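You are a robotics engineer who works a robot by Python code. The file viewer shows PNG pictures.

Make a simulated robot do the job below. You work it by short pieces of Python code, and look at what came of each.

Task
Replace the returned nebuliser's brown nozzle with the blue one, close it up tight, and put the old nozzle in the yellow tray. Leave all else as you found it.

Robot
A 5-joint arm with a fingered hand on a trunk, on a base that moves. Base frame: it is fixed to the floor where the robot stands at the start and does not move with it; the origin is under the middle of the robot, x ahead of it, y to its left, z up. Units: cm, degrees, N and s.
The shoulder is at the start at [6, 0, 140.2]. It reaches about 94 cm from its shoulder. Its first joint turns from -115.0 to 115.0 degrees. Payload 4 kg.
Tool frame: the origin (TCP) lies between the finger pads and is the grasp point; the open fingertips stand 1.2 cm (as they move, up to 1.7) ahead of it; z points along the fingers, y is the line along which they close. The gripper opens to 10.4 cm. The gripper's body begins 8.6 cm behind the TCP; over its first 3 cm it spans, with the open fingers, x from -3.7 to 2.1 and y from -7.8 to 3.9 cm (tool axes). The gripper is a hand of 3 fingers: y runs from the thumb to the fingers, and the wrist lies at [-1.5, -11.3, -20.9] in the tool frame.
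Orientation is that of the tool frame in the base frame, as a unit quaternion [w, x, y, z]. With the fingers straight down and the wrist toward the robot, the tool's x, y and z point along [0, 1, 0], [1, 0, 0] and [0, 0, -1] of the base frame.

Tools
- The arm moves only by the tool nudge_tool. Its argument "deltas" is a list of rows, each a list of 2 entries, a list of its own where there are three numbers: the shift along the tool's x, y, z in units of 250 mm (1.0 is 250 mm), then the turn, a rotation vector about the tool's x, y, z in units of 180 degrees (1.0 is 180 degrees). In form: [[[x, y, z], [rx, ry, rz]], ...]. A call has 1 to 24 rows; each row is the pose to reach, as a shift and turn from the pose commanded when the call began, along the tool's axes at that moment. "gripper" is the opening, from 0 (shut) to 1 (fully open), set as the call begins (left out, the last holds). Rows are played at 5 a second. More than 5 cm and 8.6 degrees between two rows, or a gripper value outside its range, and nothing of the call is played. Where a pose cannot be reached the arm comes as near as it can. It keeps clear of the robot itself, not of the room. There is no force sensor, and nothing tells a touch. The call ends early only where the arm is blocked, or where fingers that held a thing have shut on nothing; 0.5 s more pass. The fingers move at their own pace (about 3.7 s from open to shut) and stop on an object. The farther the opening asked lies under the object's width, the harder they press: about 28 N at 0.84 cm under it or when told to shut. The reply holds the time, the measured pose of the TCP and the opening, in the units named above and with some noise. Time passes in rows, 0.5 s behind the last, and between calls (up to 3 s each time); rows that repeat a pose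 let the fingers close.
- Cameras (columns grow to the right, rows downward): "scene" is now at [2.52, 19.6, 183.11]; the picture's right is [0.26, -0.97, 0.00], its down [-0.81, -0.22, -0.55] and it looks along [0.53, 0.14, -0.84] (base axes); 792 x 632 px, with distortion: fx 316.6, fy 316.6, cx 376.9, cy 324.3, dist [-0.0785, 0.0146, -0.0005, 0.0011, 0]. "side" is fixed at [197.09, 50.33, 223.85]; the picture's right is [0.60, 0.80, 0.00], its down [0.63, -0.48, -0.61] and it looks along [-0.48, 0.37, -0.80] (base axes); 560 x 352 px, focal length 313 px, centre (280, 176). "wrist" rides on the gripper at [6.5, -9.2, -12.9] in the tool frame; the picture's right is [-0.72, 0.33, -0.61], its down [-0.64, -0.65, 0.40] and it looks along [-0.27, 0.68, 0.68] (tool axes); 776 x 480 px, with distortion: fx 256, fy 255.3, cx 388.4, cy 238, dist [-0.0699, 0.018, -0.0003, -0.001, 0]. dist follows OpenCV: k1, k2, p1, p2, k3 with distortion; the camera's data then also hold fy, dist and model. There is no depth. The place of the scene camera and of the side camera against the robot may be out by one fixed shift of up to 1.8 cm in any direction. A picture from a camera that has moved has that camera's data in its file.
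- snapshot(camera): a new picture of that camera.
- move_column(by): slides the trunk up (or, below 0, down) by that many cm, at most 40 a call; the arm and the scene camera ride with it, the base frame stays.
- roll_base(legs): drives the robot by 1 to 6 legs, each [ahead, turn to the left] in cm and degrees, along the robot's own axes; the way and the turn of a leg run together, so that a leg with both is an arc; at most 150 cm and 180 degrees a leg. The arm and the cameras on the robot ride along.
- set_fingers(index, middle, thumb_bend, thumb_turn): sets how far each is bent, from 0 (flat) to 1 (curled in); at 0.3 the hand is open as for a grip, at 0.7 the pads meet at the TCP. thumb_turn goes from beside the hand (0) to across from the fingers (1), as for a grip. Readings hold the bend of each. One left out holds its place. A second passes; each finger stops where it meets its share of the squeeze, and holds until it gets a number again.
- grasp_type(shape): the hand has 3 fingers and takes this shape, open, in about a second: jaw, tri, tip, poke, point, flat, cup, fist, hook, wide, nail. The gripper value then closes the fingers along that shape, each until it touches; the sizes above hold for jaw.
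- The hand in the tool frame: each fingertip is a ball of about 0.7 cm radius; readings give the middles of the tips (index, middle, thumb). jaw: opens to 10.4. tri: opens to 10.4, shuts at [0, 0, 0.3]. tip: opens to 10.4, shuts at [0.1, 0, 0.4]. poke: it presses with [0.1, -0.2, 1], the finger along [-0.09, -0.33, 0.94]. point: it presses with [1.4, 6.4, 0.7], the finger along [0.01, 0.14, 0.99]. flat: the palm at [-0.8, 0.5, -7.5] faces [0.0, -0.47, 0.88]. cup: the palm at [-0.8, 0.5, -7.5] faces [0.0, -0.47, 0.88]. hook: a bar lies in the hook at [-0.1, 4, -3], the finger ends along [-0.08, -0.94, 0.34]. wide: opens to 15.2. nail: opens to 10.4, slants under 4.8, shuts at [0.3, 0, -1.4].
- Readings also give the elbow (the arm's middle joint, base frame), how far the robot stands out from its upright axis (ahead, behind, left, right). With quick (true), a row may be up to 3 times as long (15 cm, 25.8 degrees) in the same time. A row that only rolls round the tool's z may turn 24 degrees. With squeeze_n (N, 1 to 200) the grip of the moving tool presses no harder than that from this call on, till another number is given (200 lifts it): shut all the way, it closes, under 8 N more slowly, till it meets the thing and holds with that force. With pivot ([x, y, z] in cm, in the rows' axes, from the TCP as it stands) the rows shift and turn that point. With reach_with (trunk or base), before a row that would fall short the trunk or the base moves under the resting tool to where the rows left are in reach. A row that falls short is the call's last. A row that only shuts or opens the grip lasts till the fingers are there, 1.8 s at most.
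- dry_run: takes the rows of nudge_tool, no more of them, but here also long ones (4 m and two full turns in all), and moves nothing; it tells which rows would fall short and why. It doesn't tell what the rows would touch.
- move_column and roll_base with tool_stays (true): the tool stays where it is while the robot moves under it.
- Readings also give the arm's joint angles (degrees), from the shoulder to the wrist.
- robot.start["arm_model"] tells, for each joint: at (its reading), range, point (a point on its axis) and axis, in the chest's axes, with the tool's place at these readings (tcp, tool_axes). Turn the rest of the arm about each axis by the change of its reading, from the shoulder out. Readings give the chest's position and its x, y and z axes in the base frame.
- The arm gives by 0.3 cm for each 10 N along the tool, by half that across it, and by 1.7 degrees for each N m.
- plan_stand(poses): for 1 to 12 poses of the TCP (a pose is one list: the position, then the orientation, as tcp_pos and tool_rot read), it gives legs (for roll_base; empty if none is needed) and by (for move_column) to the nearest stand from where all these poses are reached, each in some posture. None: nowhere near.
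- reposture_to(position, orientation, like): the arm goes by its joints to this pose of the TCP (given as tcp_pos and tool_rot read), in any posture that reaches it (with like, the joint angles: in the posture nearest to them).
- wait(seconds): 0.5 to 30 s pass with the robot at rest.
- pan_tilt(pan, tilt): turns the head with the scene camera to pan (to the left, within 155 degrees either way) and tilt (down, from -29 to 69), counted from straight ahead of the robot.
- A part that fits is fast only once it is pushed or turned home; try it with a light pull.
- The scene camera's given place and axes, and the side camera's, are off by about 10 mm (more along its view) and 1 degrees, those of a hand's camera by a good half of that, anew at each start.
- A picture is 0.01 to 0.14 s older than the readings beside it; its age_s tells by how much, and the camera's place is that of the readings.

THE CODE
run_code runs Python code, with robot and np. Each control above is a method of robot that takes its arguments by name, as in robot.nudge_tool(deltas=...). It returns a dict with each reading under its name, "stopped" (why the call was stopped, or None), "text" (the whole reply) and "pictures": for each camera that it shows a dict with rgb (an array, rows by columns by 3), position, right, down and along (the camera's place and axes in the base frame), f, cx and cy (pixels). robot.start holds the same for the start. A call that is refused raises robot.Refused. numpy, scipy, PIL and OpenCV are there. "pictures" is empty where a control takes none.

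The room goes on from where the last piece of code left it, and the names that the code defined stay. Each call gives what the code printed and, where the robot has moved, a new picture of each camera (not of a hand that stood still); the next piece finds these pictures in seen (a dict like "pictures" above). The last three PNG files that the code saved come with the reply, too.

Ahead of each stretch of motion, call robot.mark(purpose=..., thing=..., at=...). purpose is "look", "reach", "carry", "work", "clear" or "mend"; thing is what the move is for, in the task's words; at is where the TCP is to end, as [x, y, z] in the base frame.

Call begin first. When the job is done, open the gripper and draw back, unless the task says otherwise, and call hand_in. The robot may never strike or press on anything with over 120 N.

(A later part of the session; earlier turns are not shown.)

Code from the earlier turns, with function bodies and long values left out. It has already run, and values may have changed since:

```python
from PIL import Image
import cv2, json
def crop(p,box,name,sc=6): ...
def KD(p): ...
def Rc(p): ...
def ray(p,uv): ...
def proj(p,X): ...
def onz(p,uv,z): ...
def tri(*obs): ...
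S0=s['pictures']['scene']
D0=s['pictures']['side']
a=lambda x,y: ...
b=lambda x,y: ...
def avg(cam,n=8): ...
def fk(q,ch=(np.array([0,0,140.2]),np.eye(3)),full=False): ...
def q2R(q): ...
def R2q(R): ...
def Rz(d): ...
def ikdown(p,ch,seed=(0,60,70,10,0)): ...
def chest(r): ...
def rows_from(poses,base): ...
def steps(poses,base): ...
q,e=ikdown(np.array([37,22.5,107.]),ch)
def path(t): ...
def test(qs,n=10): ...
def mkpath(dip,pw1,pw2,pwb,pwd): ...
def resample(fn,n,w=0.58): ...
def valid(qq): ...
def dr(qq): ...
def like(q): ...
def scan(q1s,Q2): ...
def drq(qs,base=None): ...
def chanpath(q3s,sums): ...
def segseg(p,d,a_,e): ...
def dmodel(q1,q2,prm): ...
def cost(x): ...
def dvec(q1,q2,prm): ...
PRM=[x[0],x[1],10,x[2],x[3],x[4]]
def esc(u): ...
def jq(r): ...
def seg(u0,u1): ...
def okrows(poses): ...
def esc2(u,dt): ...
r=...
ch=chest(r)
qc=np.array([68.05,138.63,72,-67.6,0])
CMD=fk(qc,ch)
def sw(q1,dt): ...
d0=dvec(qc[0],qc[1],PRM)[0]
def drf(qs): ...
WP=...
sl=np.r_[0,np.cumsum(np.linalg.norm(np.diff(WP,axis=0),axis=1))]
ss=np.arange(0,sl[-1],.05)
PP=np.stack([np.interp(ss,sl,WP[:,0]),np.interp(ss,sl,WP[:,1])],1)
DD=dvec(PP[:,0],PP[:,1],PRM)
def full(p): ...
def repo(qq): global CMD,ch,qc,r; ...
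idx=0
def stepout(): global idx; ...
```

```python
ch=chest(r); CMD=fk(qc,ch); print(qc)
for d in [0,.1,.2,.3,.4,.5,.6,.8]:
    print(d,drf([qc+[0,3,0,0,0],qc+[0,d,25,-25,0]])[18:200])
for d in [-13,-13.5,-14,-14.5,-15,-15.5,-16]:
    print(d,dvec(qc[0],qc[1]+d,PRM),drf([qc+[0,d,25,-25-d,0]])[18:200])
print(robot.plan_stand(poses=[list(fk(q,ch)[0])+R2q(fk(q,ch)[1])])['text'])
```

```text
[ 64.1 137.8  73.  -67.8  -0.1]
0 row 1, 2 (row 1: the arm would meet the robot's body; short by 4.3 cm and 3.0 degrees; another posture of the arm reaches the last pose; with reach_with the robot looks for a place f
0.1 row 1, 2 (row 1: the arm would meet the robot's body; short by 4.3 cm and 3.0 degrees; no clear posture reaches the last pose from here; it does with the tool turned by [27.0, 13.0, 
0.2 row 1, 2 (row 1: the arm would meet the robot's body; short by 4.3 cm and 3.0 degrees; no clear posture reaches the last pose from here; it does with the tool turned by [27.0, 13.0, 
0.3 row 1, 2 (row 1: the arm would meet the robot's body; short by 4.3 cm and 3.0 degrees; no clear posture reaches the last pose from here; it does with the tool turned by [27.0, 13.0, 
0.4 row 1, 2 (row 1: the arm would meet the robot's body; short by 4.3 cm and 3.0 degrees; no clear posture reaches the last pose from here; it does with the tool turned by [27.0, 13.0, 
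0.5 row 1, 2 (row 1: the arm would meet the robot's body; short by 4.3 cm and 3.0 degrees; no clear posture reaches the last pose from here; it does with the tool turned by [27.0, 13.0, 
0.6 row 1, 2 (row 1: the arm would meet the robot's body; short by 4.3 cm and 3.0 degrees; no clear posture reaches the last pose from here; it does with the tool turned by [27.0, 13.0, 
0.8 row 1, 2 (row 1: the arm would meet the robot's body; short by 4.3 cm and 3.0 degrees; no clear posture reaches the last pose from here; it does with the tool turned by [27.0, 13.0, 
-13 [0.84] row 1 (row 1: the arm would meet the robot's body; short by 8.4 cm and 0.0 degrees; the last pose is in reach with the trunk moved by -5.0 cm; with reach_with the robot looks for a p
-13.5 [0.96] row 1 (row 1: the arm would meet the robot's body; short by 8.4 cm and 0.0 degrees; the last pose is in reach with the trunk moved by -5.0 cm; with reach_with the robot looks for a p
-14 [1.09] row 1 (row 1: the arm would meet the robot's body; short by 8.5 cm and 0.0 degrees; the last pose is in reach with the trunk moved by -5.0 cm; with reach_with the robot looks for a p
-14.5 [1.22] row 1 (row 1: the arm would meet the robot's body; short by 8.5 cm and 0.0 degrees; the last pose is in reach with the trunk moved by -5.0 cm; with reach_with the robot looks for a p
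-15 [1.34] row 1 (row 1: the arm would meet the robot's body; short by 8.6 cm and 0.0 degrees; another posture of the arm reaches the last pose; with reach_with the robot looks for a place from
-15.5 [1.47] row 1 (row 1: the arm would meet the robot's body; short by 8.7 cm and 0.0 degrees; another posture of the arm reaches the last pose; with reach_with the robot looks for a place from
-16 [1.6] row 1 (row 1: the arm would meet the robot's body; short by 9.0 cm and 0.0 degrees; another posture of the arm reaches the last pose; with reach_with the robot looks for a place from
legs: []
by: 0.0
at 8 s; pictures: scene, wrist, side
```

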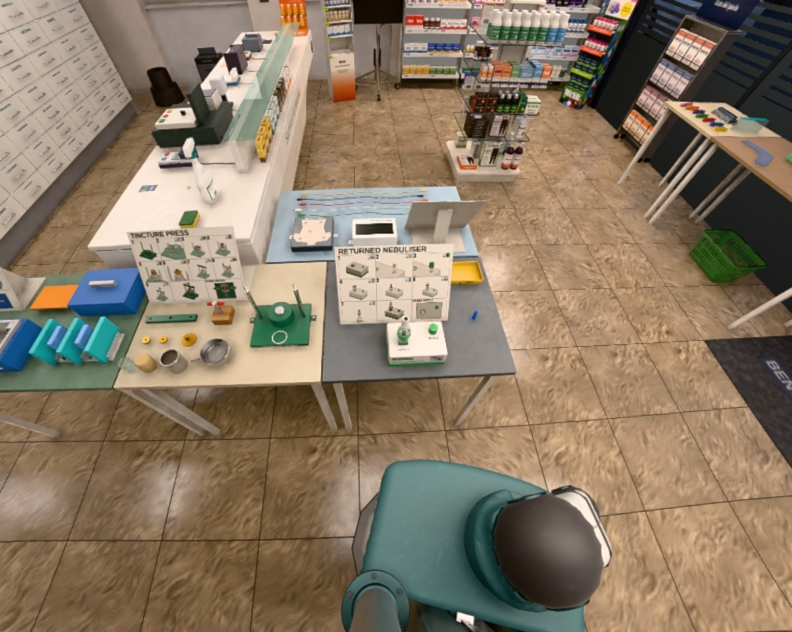

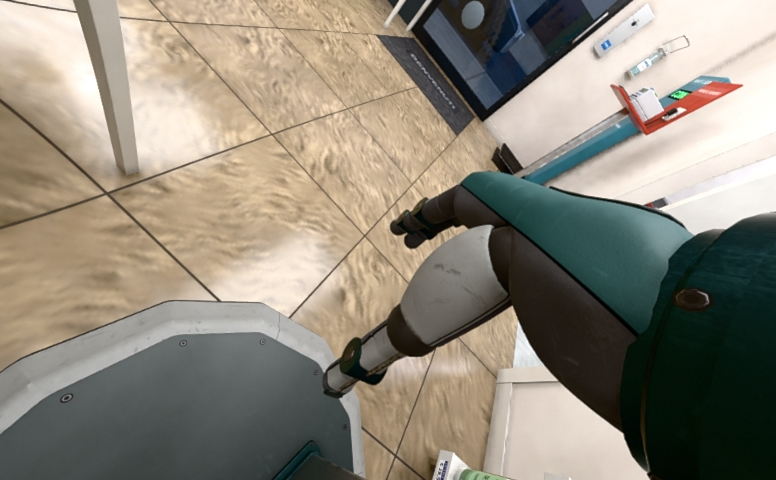

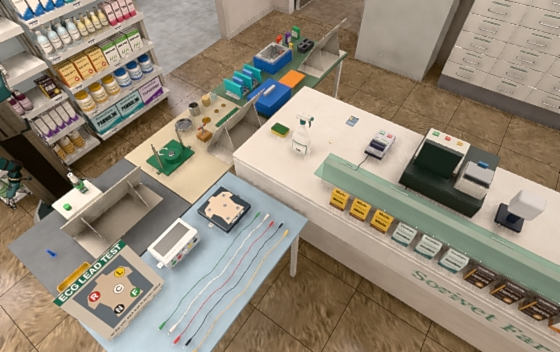

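```python
for q3 in [45,35,25,18,14]:
    qe=np.array([qc[0],137.0,q3,143-137-q3,0])
    pre=[qc+(qe-qc)*t for t in np.linspace(0,1,21)[1:]]
    print(q3,drf(pre)[:150])
    for dd in [16,19]:
        print('     ',dd,drq(pre+[qe+[0,-dd,2*dd,-dd,0]]))
```

```text
45 every row is in reach
      16 ("would fall short: row 21 (row 21: the arm would meet the robot's body; short by 8.1 cm and 0.0 degrees; another posture of the arm reaches the last pose; with reach_with ", array([8.02, 0.  ]))
      19 ("would fall short: row 21 (row 21: the arm would meet the robot's body; short by 10.2 cm and 0.0 degrees; another posture of the arm reaches the last pose; with reach_with", array([10.06,  0.  ]))
35 every row is in reach
      16 ("would fall short: row 21 (row 21: the arm would meet the robot's body; short by 6.6 cm and 0.0 degrees; another posture of the arm reaches the last pose; with reach_with ", array([6.45, 0.  ]))
      19 ("would fall short: row 21 (row 21: the arm would meet the robot's body; short by 8.4 cm and 0.0 degrees; another posture of the arm reaches the last pose; with reach_with ", array([8.22, 0.  ]))
25 would fall short: row 16, 17, 18, 19, 20 (row 16: the arm would meet the robot's body; short by 0.4 cm and 0.0 degrees; another posture of the arm rea
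      16 ("would fall short: row 16, 17, 18, 19, 20, 21 (row 16: the arm would meet the robot's body; short by 0.4 cm and 0.0 degrees; another posture of the arm reaches the last po", array([4.84, 0.  ]))
      19 ("would fall short: row 16, 17, 18, 19, 20, 21 (row 16: the arm would meet the robot's body; short by 0.4 cm and 0.0 degrees; another posture of the arm reaches the last po", array([6.31, 0.  ]))
18 would fall short: row 16, 17, 18, 19, 20 (row 16: the arm would meet the robot's body; short by 1.2 cm and 0.0 degrees; another posture of the arm rea
      16 ("would fall short: row 16, 17, 18, 19, 20, 21 (row 16: the arm would meet the robot's body; short by 1.2 cm and 0.0 degrees; another posture of the arm reaches the last po", array([3.68, 0.  ]))
      19 ("would fall short: row 16, 17, 18, 19, 20, 21 (row 16: the arm would meet the robot's body; short by 1.2 cm and 0.0 degrees; another posture of the arm reaches the last po", array([4.96, 0.  ]))
14 would fall short: row 15, 16, 17, 18, 19, 20 (row 15: the arm would meet the robot's body; short by 2.0 cm and 0.0 degrees; the last pose is in reach 
      16 ("would fall short: row 15, 16, 17, 18, 19, 20, 21 (row 15: the arm would meet the robot's body; short by 2.0 cm and 0.0 degrees; another posture of the arm reaches the las", array([3.02, 0.  ]))
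      19 ("would fall short: row 15, 16, 17, 18, 19, 20, 21 (row 15: the arm would meet the robot's body; short by 2.0 cm and 0.0 degrees; another posture of the arm reaches the las", array([4.17, 0.  ]))
at 8 s; pictures: scene, wrist, side
```

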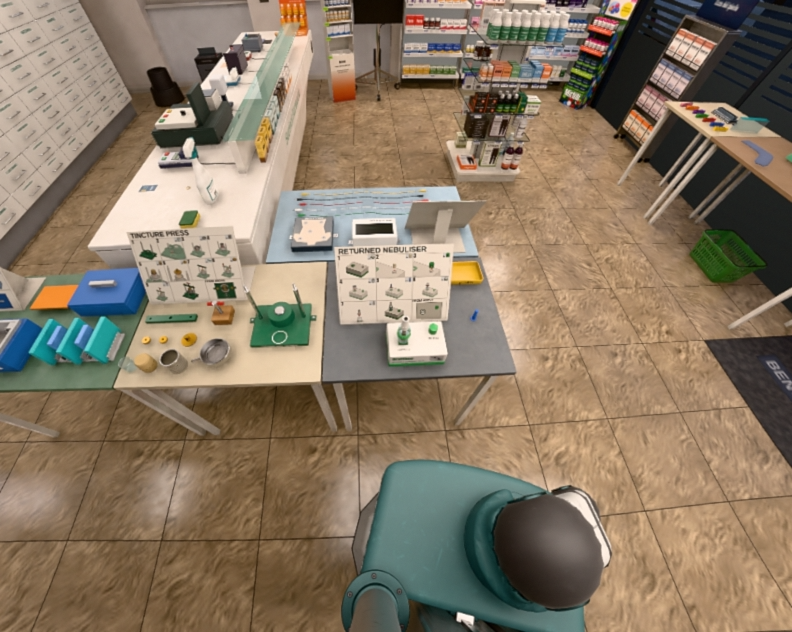

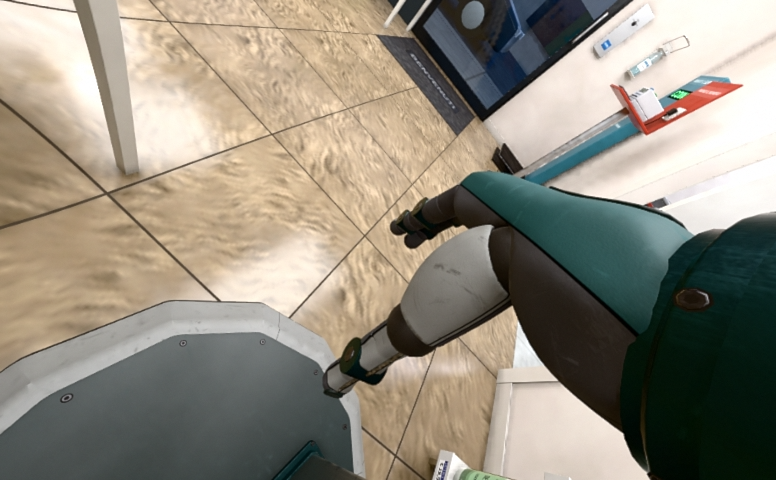

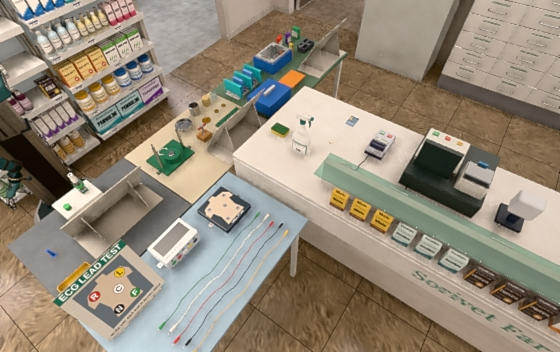

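```python
print(drf([qc+[0,-.9,0,0,0],qc+[0,-.1,0,0,0]]))
for d in [-1,-1.1,-1.2,-1.3,-1.4,-1.5,-2,-3,-4,-5,-7]:
    print(d,round(np.linalg.norm(fk(qc+[0,d,0,0,0],ch)[0]-CMD[0]),2),drf([qc+[0,d,0,0,0]])[:110])
print(drf([qc+[0,-1.5,0,0,0],qc+[0,-1.5,0,0,30]])[:130])
print(drf([qc+[0,1,0,0,30]])[:130])
print(drf([qc+[0,-3,0,0,30]])[:130])
print([m for m in dir(robot) if not m.startswith('_')])
```

```text
every row is in reach
-1 1.44 every row is in reach
-1.1 1.59 every row is in reach
-1.2 1.73 every row is in reach
-1.3 1.87 every row is in reach
-1.4 2.02 every row is in reach
-1.5 2.16 would fall short: row 1 (row 1: the arm would meet the robot's body; short by 0.4 cm and 0.0 degrees; the last
-2 2.88 would fall short: row 1 (row 1: the arm would meet the robot's body; short by 1.1 cm and 1.0 degrees; the last
-3 4.32 would fall short: row 1 (row 1: the arm would meet the robot's body; short by 2.6 cm and 2.0 degrees; the last
-4 5.77 would fall short: row 1 (row 1: the arm would meet the robot's body; short by 4.1 cm and 3.0 degrees; the last
-5 7.21 would fall short: row 1 (row 1: the arm would meet the robot's body; short by 5.6 cm and 4.0 degrees; the last
-7 10.09 would fall short: row 1 (row 1: the arm would meet the robot's body; short by 8.4 cm and 6.0 degrees; the last
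would fall short: row 1, 2 (row 1: the arm would meet the robot's body; short by 0.4 cm and 0.0 degrees; the last pose is in reach
would fall short: row 1 (row 1: the arm would meet the robot's body; short by 1.3 cm and 24.0 degrees; the last pose is in reach w
would fall short: row 1 (row 1: the arm would meet the robot's body; short by 3.6 cm and 19.0 degrees; the last pose is in reach w
['Refused', 'start']
at 8 s; pictures: scene, wrist, side
```

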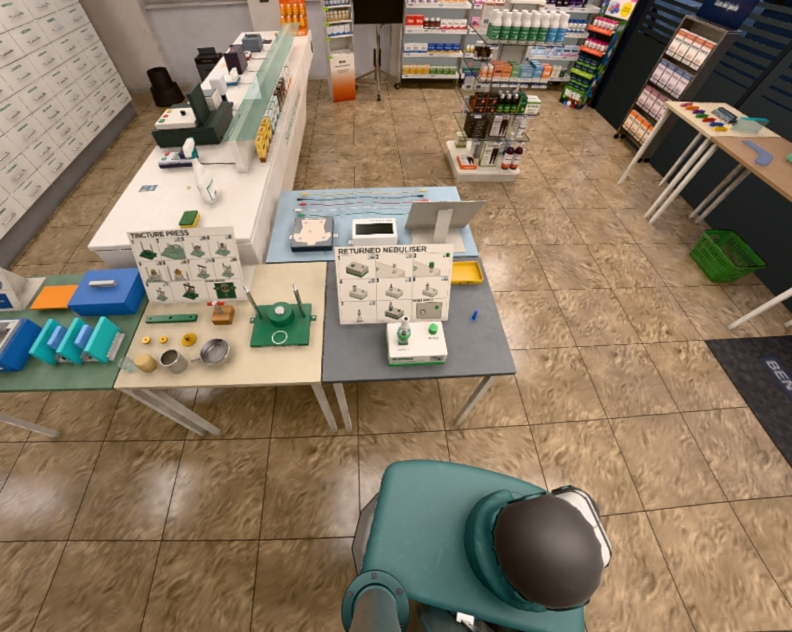

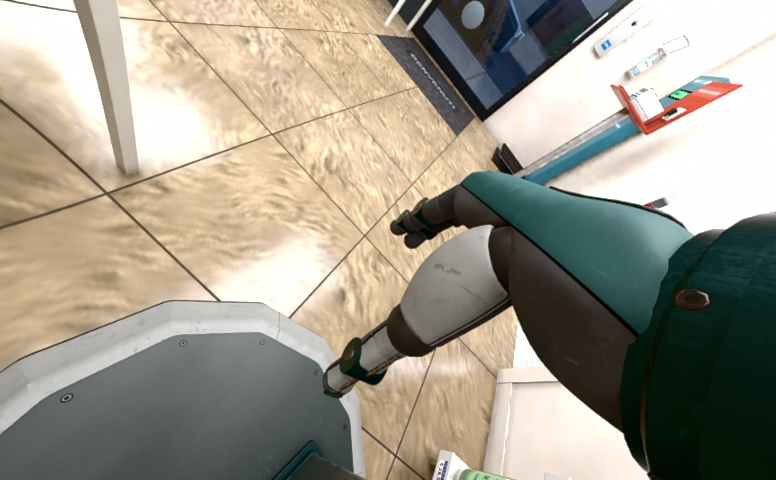

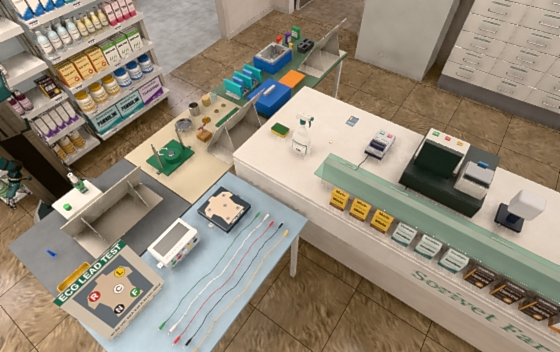

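```python
robot.mark(purpose='mend',thing='arm caught in its folded start posture',at=CMD[0].tolist())
try:
    r=robot.move_column(by=-12,tool_stays=True); print(r['text'])
except robot.Refused as e: print(e)
qc=jq(r);ch=chest(r);CMD=fk(qc,ch)
for d in [-20,-2,-.5,.5,1]:
    print(d,round(np.linalg.norm(fk(qc+[0,d,0,0,0],ch)[0]-CMD[0]),2),drf([qc+[0,d,0,0,0]])[:110])
```

```text
clock: 8.4
tcp_pos: [14.61, -13.97, 59.38]
tool_rot: [-0.001, 0.974, 0.225, -0.001]
opening: 10.4
shape: jaw
bend: [0.3, 0.3, 0.3, 0.97]
fingertips: [[0.61, 5.76, 0.32], [-1.1, 5.88, 0.44], [-0.03, -5.92, 0.17]]
joint angles: [64.1, 136.4, 0.0, 75.5, 0.0, -69.0, -0.1]
elbow: [14.93, -18.71, 112.09]
out of reach, approached as far as the arm can: row 1
trunk travel left (down, up): [-90.8, 8.2]
robot x, y, heading: [-0.02, 0.2, 0.1]
stands out: [28.6, 28.6, 32.6, 32.6]
chest position: [-0.01, -0.03, 139.4]
chest axes: [[1.0, 0.0, 0.0], [0.0, 1.0, 0.0], [0.0, 0.0, 1.0]]
head pan, tilt: [15.1, 56.8]
-20 28.42 would fall short: row 1 (row 1: the arm would meet the robot's body; short by 28.3 cm and 20.0 degrees; anothe
-2 2.86 would fall short: row 1 (row 1: the arm would meet the robot's body; short by 2.8 cm and 2.0 degrees; the last
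-0.5 0.71 would fall short: row 1 (row 1: the arm would meet the robot's body; short by 0.5 cm and 0.0 degrees; the last
0.5 0.71 every row is in reach
1 1.43 would fall short: row 1 (row 1: the arm would meet the robot's body; short by 0.9 cm and 1.0 degrees; the last
at 8 s; pictures: scene, wrist, side
```

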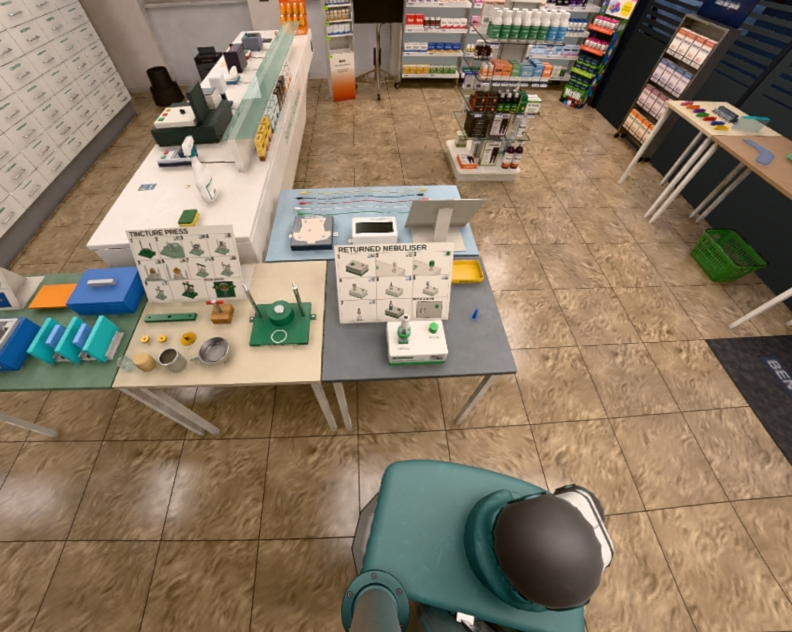

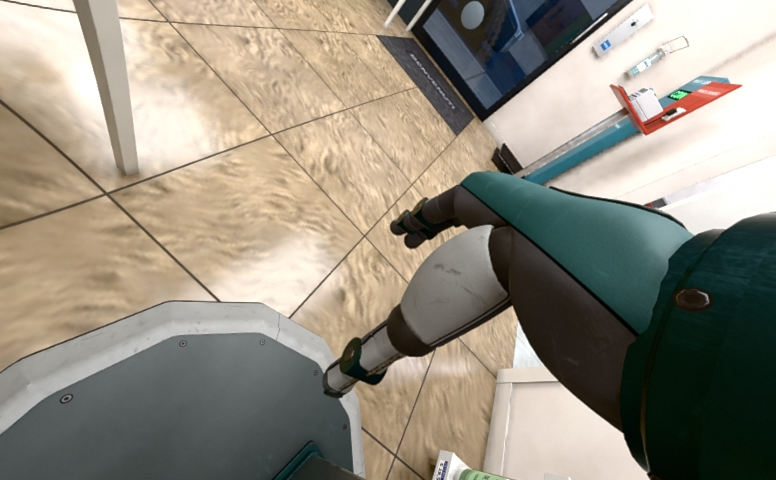

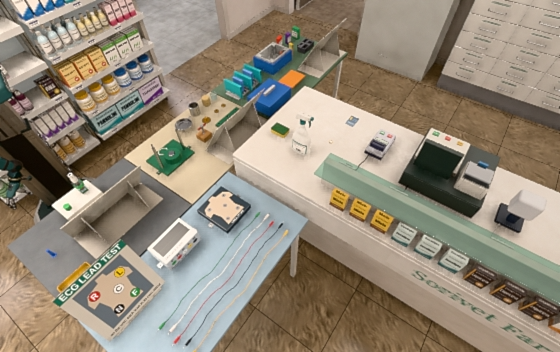

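```python
def probe():
    for d in [-20,-2,-.5,1]:
        print('   ',d,round(np.linalg.norm(fk(qc+[0,d,0,0,0],ch)[0]-CMD[0]),2),drf([qc+[0,d,0,0,0]])[:110])
poses=[fk(qc+np.array([0,-3,0,0,0])*k,ch) for k in range(1,8)]
r=robot.nudge_tool(deltas=rows_from(poses,CMD)); print(r['text'])
qc=jq(r);ch=chest(r);CMD=fk(qc,ch);probe()
```

```text
clock: 8.8
tcp_pos: [14.54, -14.32, 59.27]
tool_rot: [0.0, 0.974, 0.225, -0.001]
opening: 10.4
shape: jaw
bend: [0.3, 0.3, 0.3, 0.97]
fingertips: [[0.61, 5.76, 0.32], [-1.1, 5.88, 0.44], [-0.03, -5.92, 0.17]]
joint angles: [64.1, 136.4, 0.0, 75.4, 0.0, -68.8, -0.1]
elbow: [15.13, -18.48, 112.55]
out of reach, approached as far as the arm can: row 1 (row 1: the arm would meet the robot's body; short by 4.1 cm and 3.0 degrees)
joints allow a turn about the tool's z of: [0.0, 0.0]
trunk travel left (down, up): [-90.8, 8.2]
robot x, y, heading: [-0.02, 0.2, 0.1]
stands out: [28.6, 28.6, 32.6, 32.6]
chest position: [-0.01, -0.03, 139.43]
chest axes: [[1.0, 0.0, 0.0], [0.0, 1.0, 0.0], [0.0, 0.0, 1.0]]
head pan, tilt: [15.1, 56.8]
    -20 28.44 would fall short: row 1 (row 1: the arm would meet the robot's body; short by 28.5 cm and 20.0 degrees; anothe
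    -2 2.86 would fall short: row 1 (row 1: the arm would meet the robot's body; short by 2.9 cm and 2.0 degrees; the last
    -0.5 0.71 would fall short: row 1 (row 1: the arm would meet the robot's body; short by 0.7 cm and 0.0 degrees; the last
    1 1.43 would fall short: row 1 (row 1: the arm would meet the robot's body; short by 0.9 cm and 1.0 degrees; the last
at 9 s; pictures: scene, wrist, side
```

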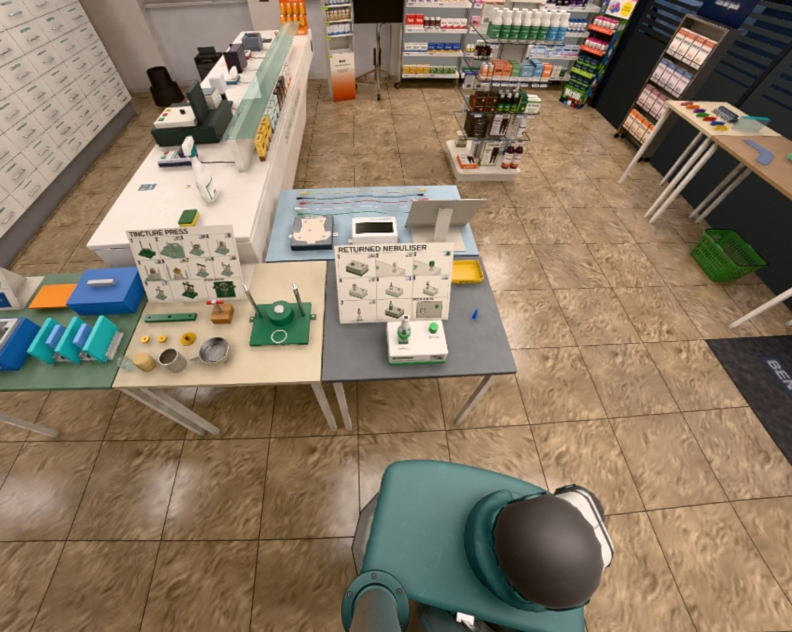

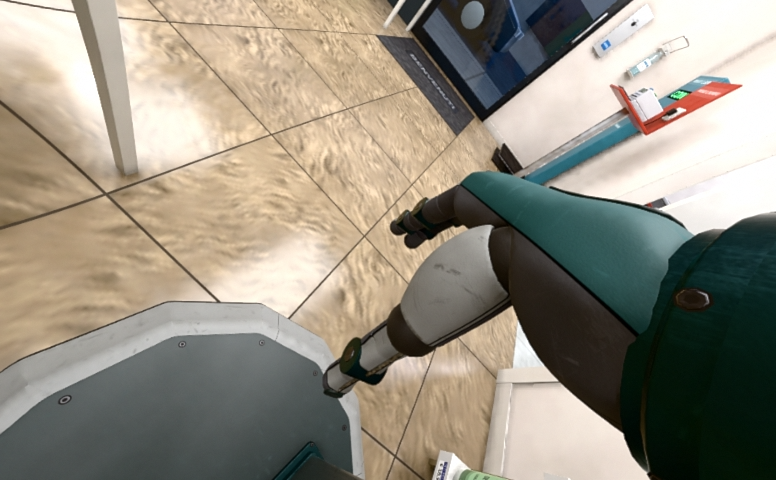

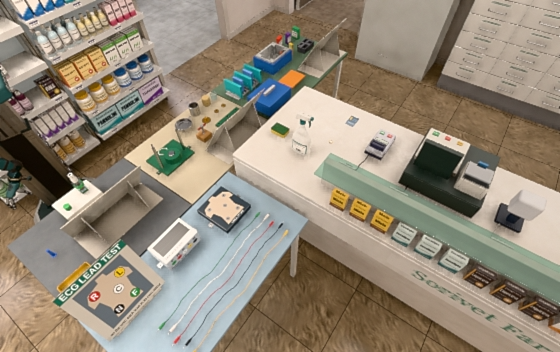

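```python
r=robot.move_column(by=-6); print(r['text'])
qc=jq(r);ch=chest(r);CMD=fk(qc,ch);probe()
for dq in [(0,-.05,3,0,0),(0,0,3,0,0),(0,-.1,3,0,0),(0,-.05,4,-4,0)]:
    print(dq,drf([qc+np.array(dq)*[1,1,k,k,k] for k in range(1,5)])[:150])
```

```text
clock: 9.7
tcp_pos: [14.57, -14.19, 58.66]
tool_rot: [-0.002, 0.974, 0.225, -0.001]
opening: 10.4
shape: jaw
bend: [0.3, 0.3, 0.3, 0.97]
fingertips: [[0.61, 5.76, 0.32], [-1.1, 5.88, 0.44], [-0.03, -5.92, 0.17]]
joint angles: [64.0, 136.9, 0.0, 74.5, 0.0, -68.3, -0.1]
elbow: [14.91, -18.17, 111.8]
trunk travel left (down, up): [-90.4, 8.6]
robot x, y, heading: [-0.02, 0.2, 0.1]
stands out: [28.6, 28.6, 32.6, 32.6]
chest position: [0.01, 0.05, 139.1]
chest axes: [[1.0, 0.0, 0.0003], [0.0, 1.0, -0.0002], [-0.0003, 0.0002, 1.0]]
head pan, tilt: [15.1, 56.8]
stopped: the arm was blocked (arm near the robot's body); the commanded pose is now the measured one
    -20 28.54 would fall short: row 1 (row 1: the arm would meet the robot's body; short by 28.3 cm and 20.0 degrees; anothe
    -2 2.87 would fall short: row 1 (row 1: the arm would meet the robot's body; short by 2.4 cm and 2.0 degrees; the last
    -0.5 0.72 every row is in reach
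    1 1.43 would fall short: row 1 (row 1: the arm would meet the robot's body; short by 1.3 cm and 1.0 degrees; the last
(0, -0.05, 3, 0, 0) every row is in reach
(0, 0, 3, 0, 0) every row is in reach
(0, -0.1, 3, 0, 0) every row is in reach
(0, -0.05, 4, -4, 0) every row is in reach
at 10 s; pictures: scene, wrist, side
```

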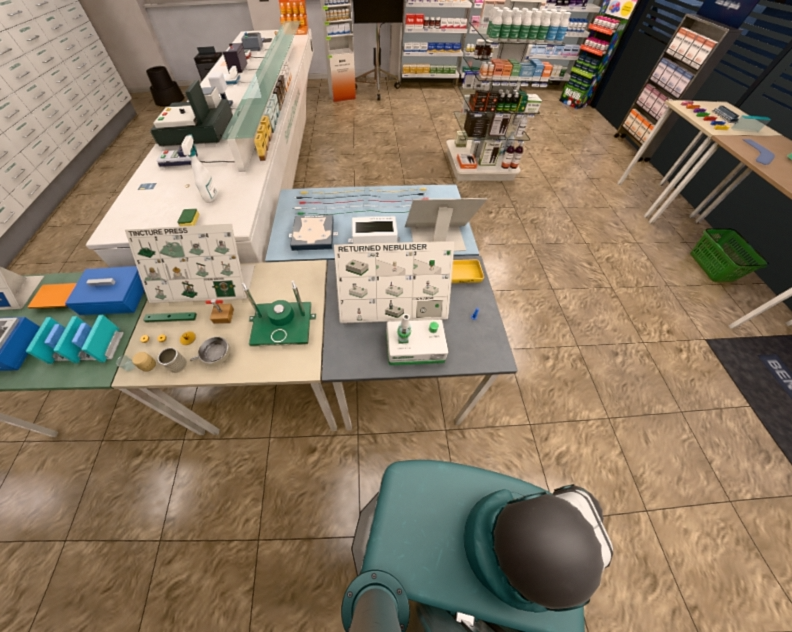

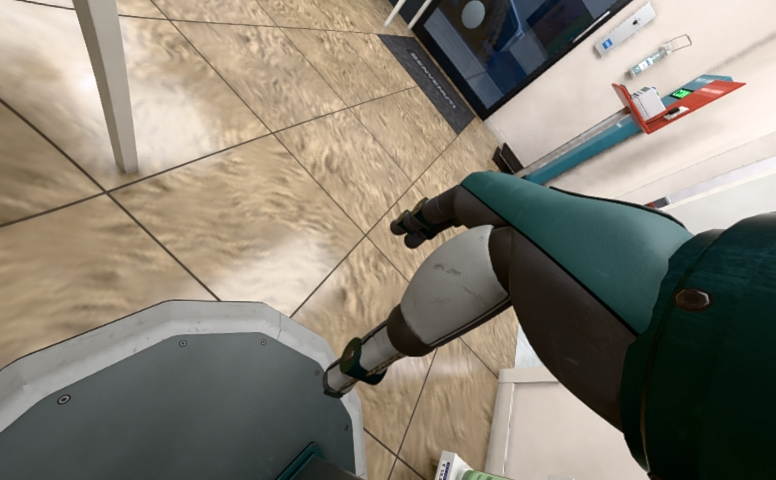

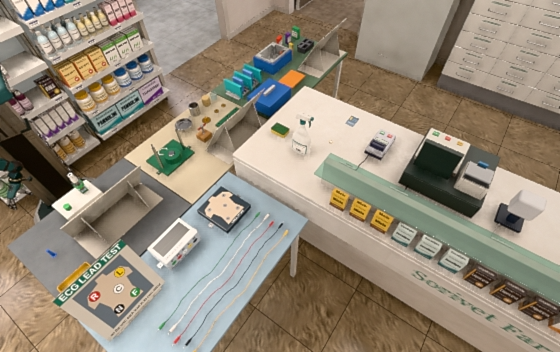

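```python
def floor_(lo=118,hi=131):
    for i in range(8):
        m=(lo+hi)/2
        t=drf([qc+[0,3,0,0,0],[90,m,100,143-100-m,0]])
        if 'another posture' in t: lo=m
        else: hi=m
    return lo,dvec(90,lo,PRM)
print(floor_())
r=robot.nudge_tool(deltas=rows_from([fk(qc+np.array([0,-1,0,0,0]),ch)],CMD)); print(r['stopped'],jq(r))
r=robot.move_column(by=5); print(r['text'])
qc=jq(r);ch=chest(r);CMD=fk(qc,ch);probe();print(floor_())
```

```text
(125.2109375, array([1.58]))
None [ 64.1 136.3  74.7 -68.5  -0.1]
clock: 10.9
tcp_pos: [14.79, -14.68, 58.73]
tool_rot: [0.004, 0.974, 0.225, 0.001]
opening: 10.4
shape: jaw
bend: [0.3, 0.3, 0.3, 0.97]
fingertips: [[0.61, 5.76, 0.32], [-1.1, 5.88, 0.44], [-0.03, -5.92, 0.17]]
joint angles: [64.1, 136.3, 0.0, 74.8, 0.0, -68.5, -0.2]
elbow: [15.16, -18.67, 111.84]
trunk travel left (down, up): [-90.4, 8.6]
robot x, y, heading: [-0.02, 0.2, 0.1]
stands out: [28.6, 28.6, 32.6, 32.6]
chest position: [0.05, 0.02, 139.06]
chest axes: [[1.0, 0.0, 0.0], [0.0, 1.0, 0.0], [0.0, 0.0, 1.0]]
head pan, tilt: [15.1, 56.8]
stopped: the arm was blocked (arm near the robot's body); the commanded pose is now the measured one
    -20 28.5 every row is in reach
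    -2 2.86 every row is in reach
    -0.5 0.72 every row is in reach
    1 1.43 every row is in reach
(130.94921875, array([0.15]))
at 11 s; pictures: scene, wrist, side
```

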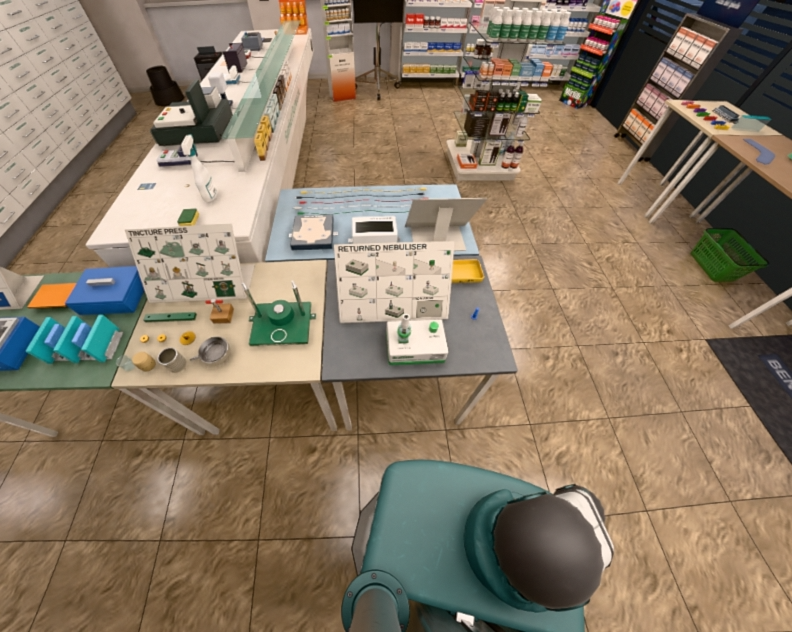

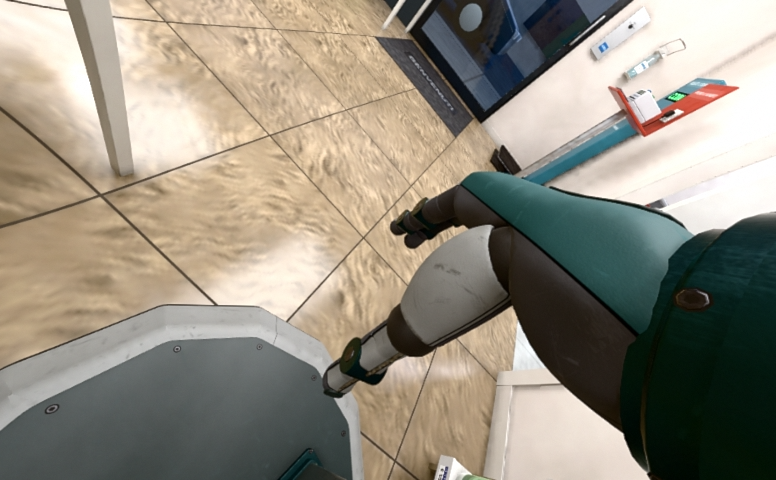

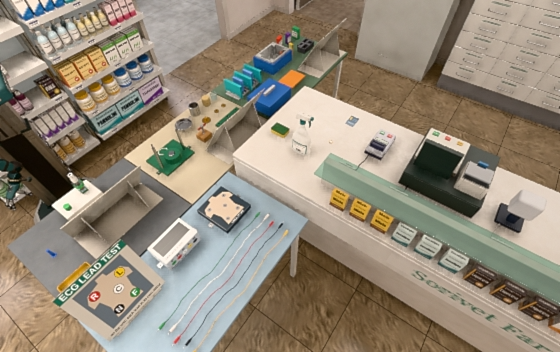

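```python
qt,e=ikdown(np.array([37,22.5,107.]),ch); print(qt,e)
qs0=qc.copy()
def pa(t):
    qq=qs0+(qt-qs0)*t
    w=np.clip((t-.1)/.9,0,1)**1.3
    qq[0]=qs0[0]+(qt[0]-qs0[0])*w
    qq[2]=qs0[2]+(qt[2]-qs0[2])*(1-(1-t)**1.6)
    qq[3]=143-qq[1]-qq[2]
    return qq
ts,L=resample(lambda t:fk(pa(t),ch),22); ts=np.r_[ts[0]*.35,ts]
poses=[fk(pa(t),ch) for t in ts]; print(L,steps(poses,CMD).max(0)); print(np.array([p[0] for p in poses])[::3])
t=robot.dry_run(deltas=rows_from(poses,CMD))['text'];print(t)
if t.startswith('every'):
    robot.mark(purpose='reach',thing='nebuliser mouthpiece',at=[37,22.5,107])
    r=robot.nudge_tool(deltas=rows_from(poses,CMD)); print(r['text']); CMD=poses[-1]
```

```text
[-33.74  38.13 143.09 -38.21  -0.01] 2.967521610721263e-13
80.94991754692673 [3.68 5.07]
[[ 15.21 -15.41  59.62]
 [ 19.54 -19.84  66.88]
 [ 27.08 -19.63  74.83]
 [ 34.06 -15.42  82.2 ]
 [ 39.11  -8.33  88.91]
 [ 41.57   0.53  94.97]
 [ 41.24  10.09 100.42]
 [ 38.37  19.49 105.4 ]]
every row is in reach
fingertips at the last pose, as now bent (base frame): [[41.4, 26.2, 106.7], [42.4, 24.9, 106.6], [32.0, 19.2, 106.8]]
clock: 16.7
tcp_pos: [36.8, 22.61, 107.19]
tool_rot: [0.001, 0.47, 0.883, 0.002]
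opening: 10.4
shape: jaw
bend: [0.3, 0.3, 0.3, 0.97]
fingertips: [[0.61, 5.76, 0.32], [-1.1, 5.88, 0.44], [-0.03, -5.92, 0.17]]
joint angles: [-34.1, 37.7, 0.0, 143.4, 0.0, -38.2, 0.1]
elbow: [25.84, 13.13, 163.75]
joints allow a turn about the tool's z of: [0.0, 0.0]
trunk travel left (down, up): [-90.4, 8.6]
robot x, y, heading: [-0.02, 0.2, 0.1]
stands out: [44.2, 28.6, 32.6, 32.6]
chest position: [0.03, 0.05, 139.06]
chest axes: [[1.0, 0.0, 0.0001], [0.0, 1.0, -0.0002], [-0.0001, 0.0002, 1.0]]
head pan, tilt: [15.1, 56.8]
at 17 s; pictures: scene, wrist, side
```

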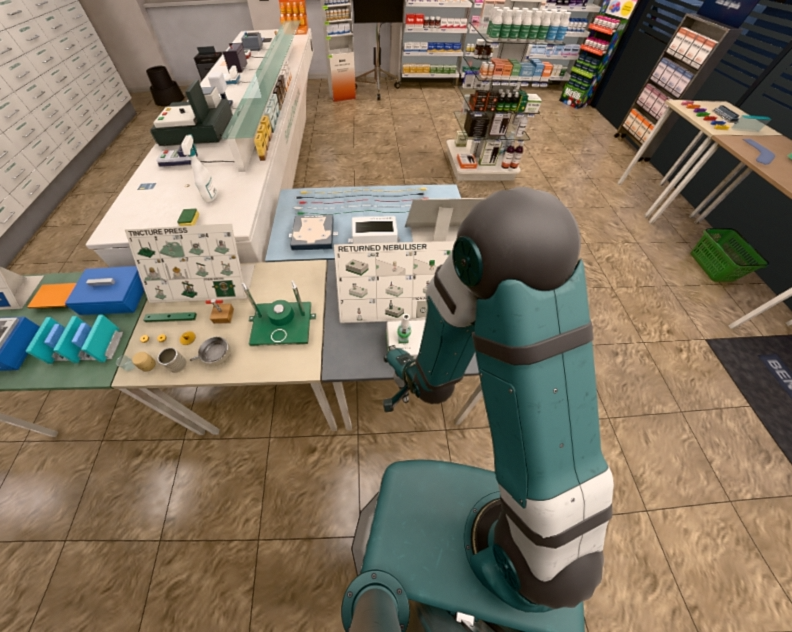

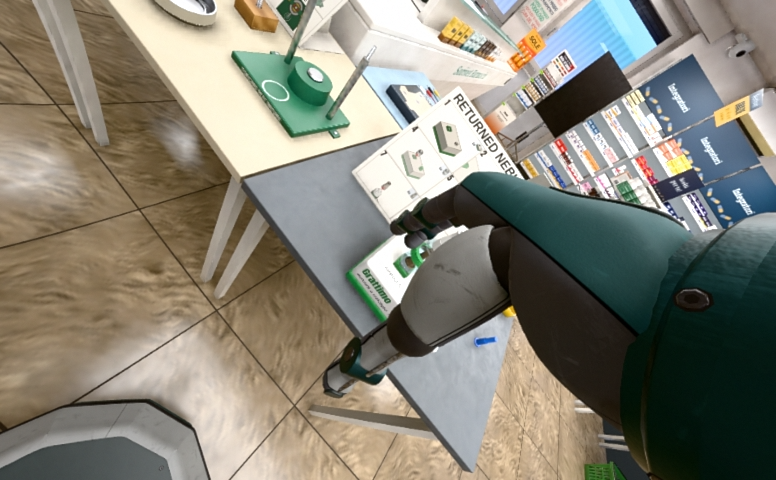

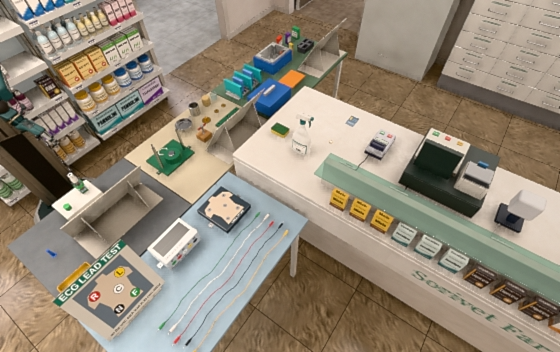

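```python
PICS={}
def shot(name,cams=('wrist','scene','side'),n=6):
    PICS[name]={c:avg(c,n) for c in cams}; PICS[name]['r']={k:v for k,v in r.items() if k!='pictures'}
    return PICS[name]
shot('A')
robot.mark(purpose='reach',thing='nebuliser mouthpiece',at=[55,22.5,107])
r=robot.roll_base(legs=[[18,0]]); print(r['text'])
B=shot('B')
def view(p,target,name,fov=30,size=900,up=(0,0,1),ret=False):
    # upright, undistorted virtual view toward a point
    o=np.array(p['position']);z=np.array(target,float)-o;z/=np.linalg.norm(z);x=np.cross(z,up);x/=np.linalg.norm(x);y=np.cross(z,x)
    f=size/2/np.tan(np.radians(fov/2));K,D=KD(p);Kn=np.array([[f,0,size/2],[0,f,size/2],[0,0,1]])
    Rv=np.array([x,y,z])@Rc(p)
    m1,m2=cv2.initUndistortRectifyMap(K,D,Rv,Kn,(size,size),cv2.CV_32FC1)
    im=cv2.remap(np.array(p['rgb'],np.float32),m1,m2,cv2.INTER_LANCZOS4)
    im=np.clip(im,0,255).astype(np.uint8)
    if name: Image.fromarray(im).save(name)
    return dict(rgb=im,position=o,right=x,down=y,along=z,f=f,cx=size/2,cy=size/2)
V1=view(B['wrist'],(59,25,94),'a.png',36)
V2=view(B['wrist'],(77,36,92),'b.png',60,1200)
V3=view(B['scene'],(59,25,94),'c.png',20)
```

```text
clock: 18.3
tcp_pos: [54.14, 22.76, 107.27]
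tool_rot: [0.0, 0.468, 0.884, 0.002]
opening: 10.4
shape: jaw
bend: [0.3, 0.3, 0.3, 0.97]
fingertips: [[0.61, 5.76, 0.32], [-1.1, 5.88, 0.44], [-0.03, -5.92, 0.17]]
joint angles: [-34.1, 37.6, 0.0, 143.5, 0.0, -38.3, 0.1]
elbow: [43.2, 13.23, 163.82]
trunk travel left (down, up): [-90.4, 8.6]
robot x, y, heading: [17.96, -0.1, 0.0]
stands out: [44.0, 28.6, 32.6, 32.6]
chest position: [17.5, 0.09, 139.08]
chest axes: [[1.0, 0.0023, 0.0014], [-0.0023, 1.0, -0.0002], [-0.0014, 0.0002, 1.0]]
head pan, tilt: [15.1, 56.8]
at 18 s; pictures: scene, wrist, side, a.png, b.png, c.png
```

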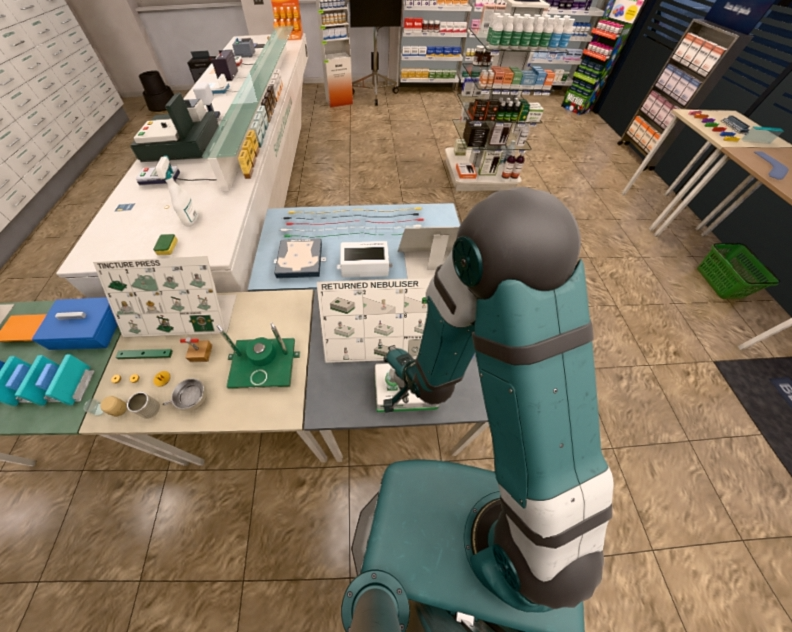

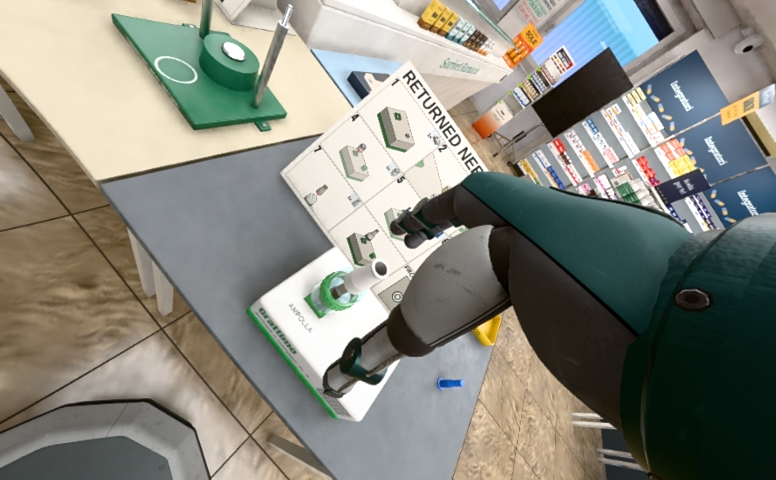

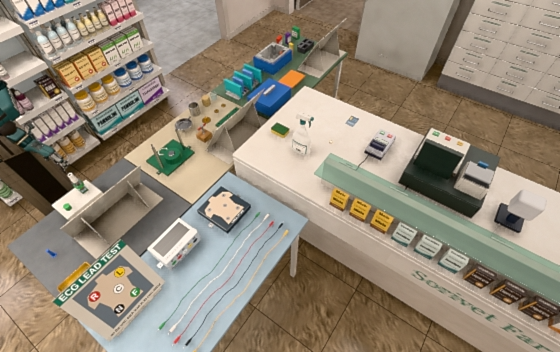

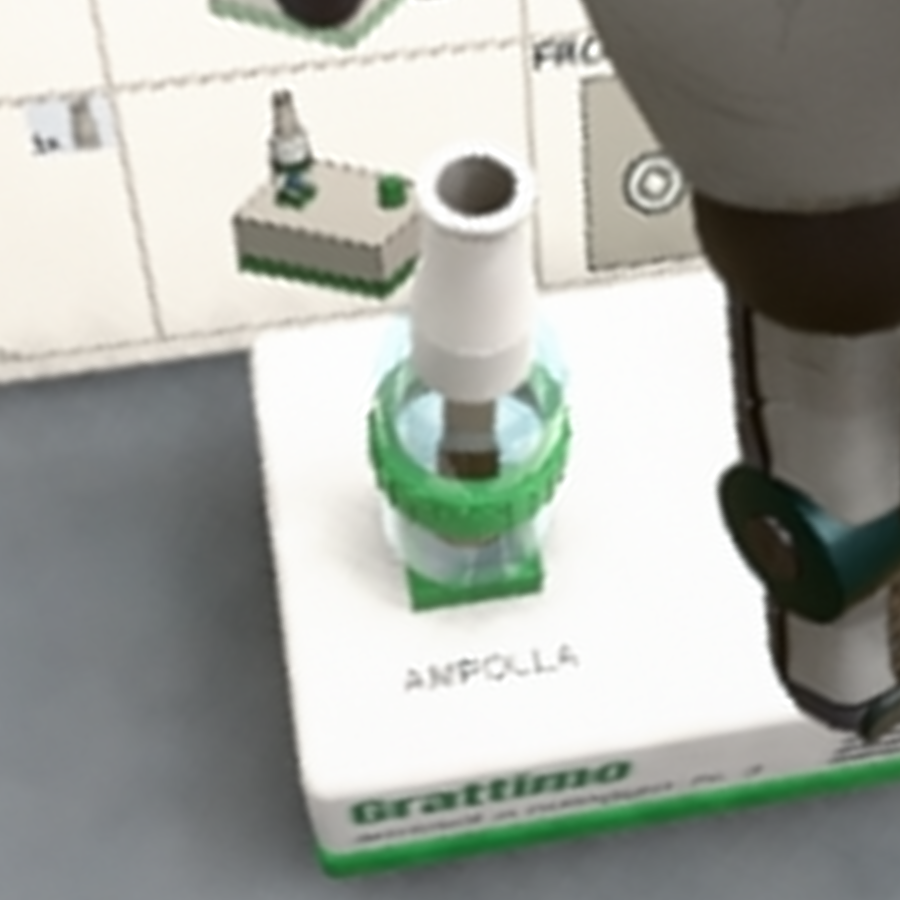

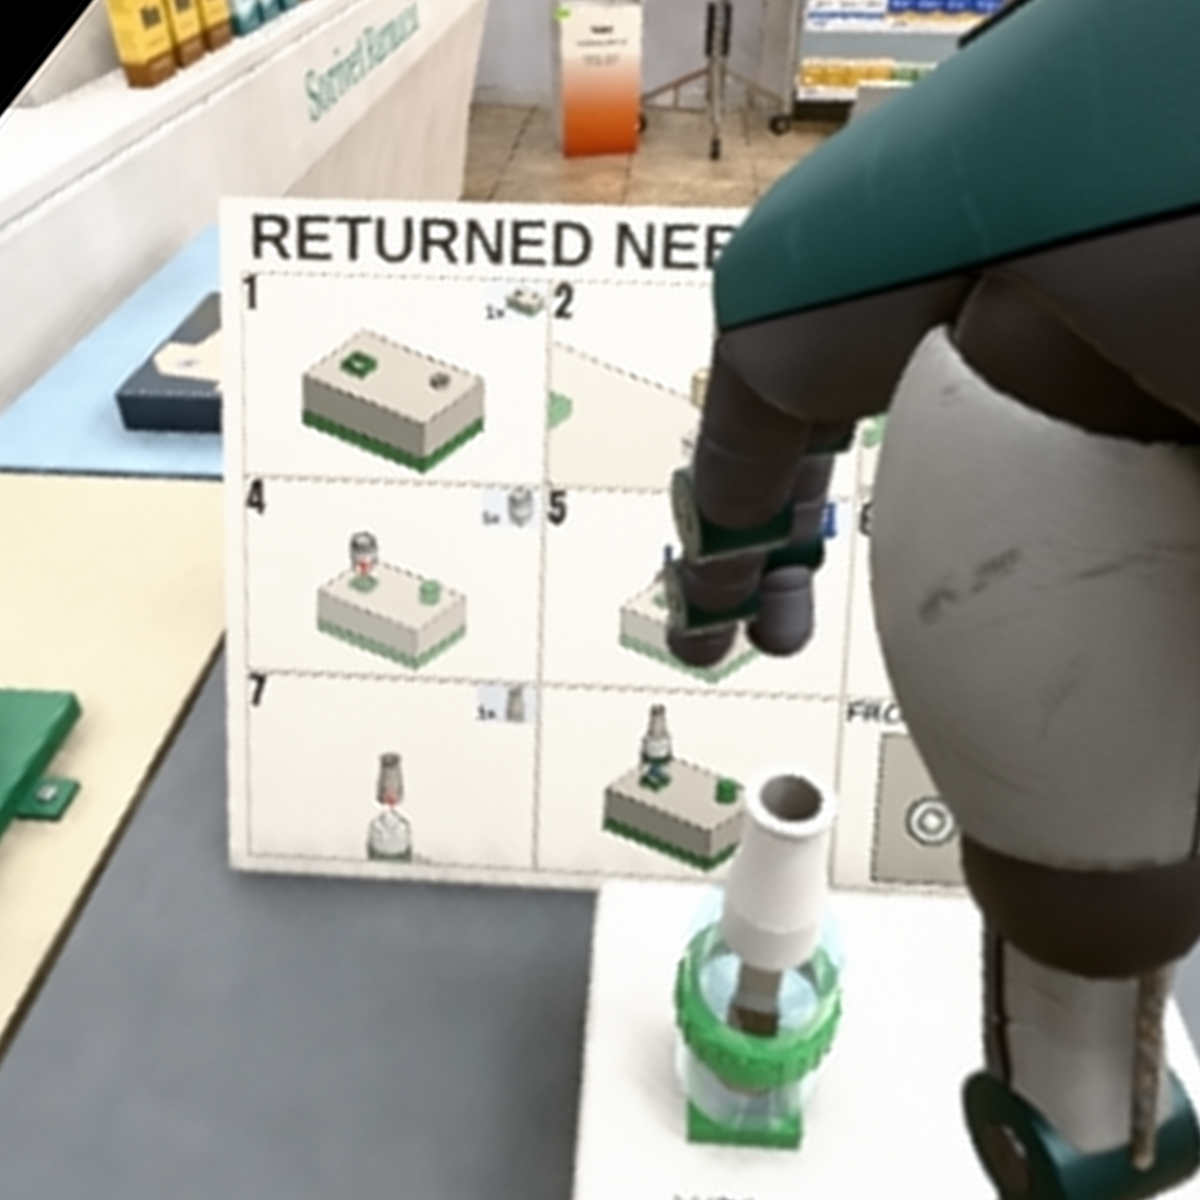

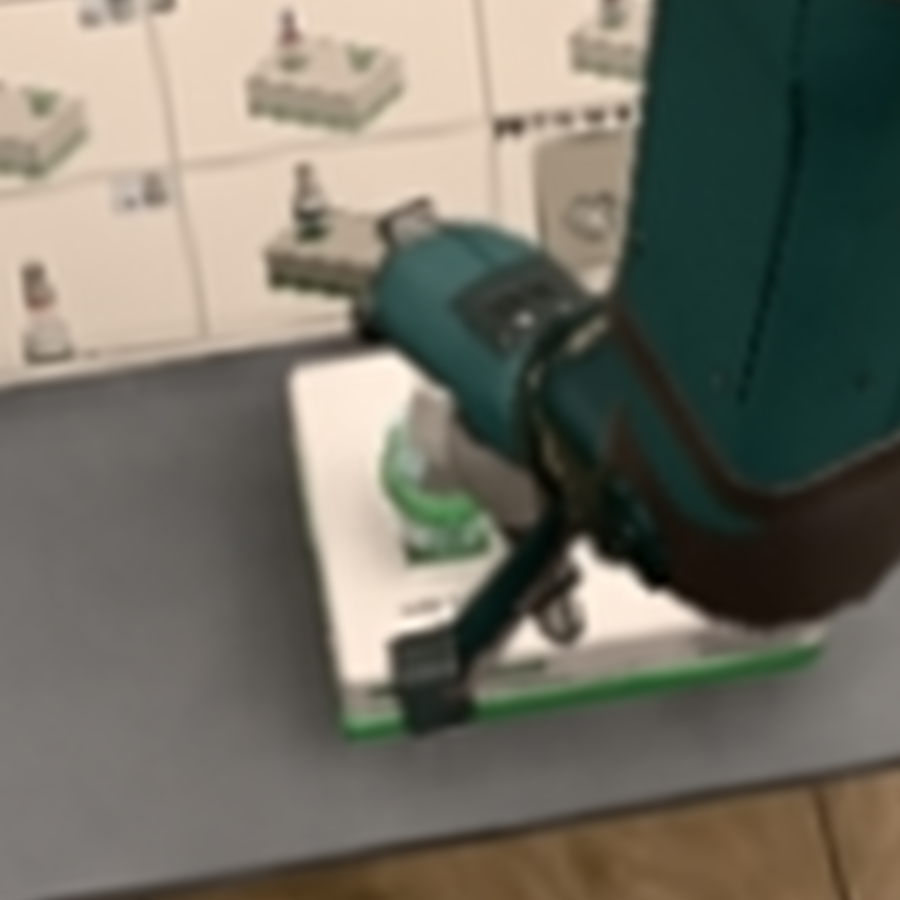

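```python
import os; print(os.listdir('.'))
print(tri((V1,(476,186)),(S0,a(515,532)),(D0,b(299,150))))
print(tri((V1,(476,186)),(D0,b(299,150))),tri((V1,(476,186)),(S0,a(515,532))))
VA=view(PICS['A']['wrist'],(59,25,92),'a.png',36)
V1b=view(B['wrist'],(59,25,93.5),'b.png',24,1200)
im=V1b['rgb'].astype(float); im=255*(np.clip((im-90)/165,0,1))**2.2; Image.fromarray(im.astype(np.uint8)).save('b.png')
Da=PICS['A']['side']; VS=view(Da,(59,25,93),'c.png',8,900)
```

```text
['now.json', '.link', '.new', 'a.png', '.mark', 'c.png', '.shown', 'printed.txt', 'pics', 'b.png']
(array([ 59.21,  24.84, 101.68]), [0.53, 0.92, 0.52])
(array([ 59.64,  24.5 , 101.93]), [0.12, 0.12]) (array([ 54.72,  24.63, 107.28]), [0.51, 0.51])
at 18 s; pictures: a.png, b.png, c.png
```

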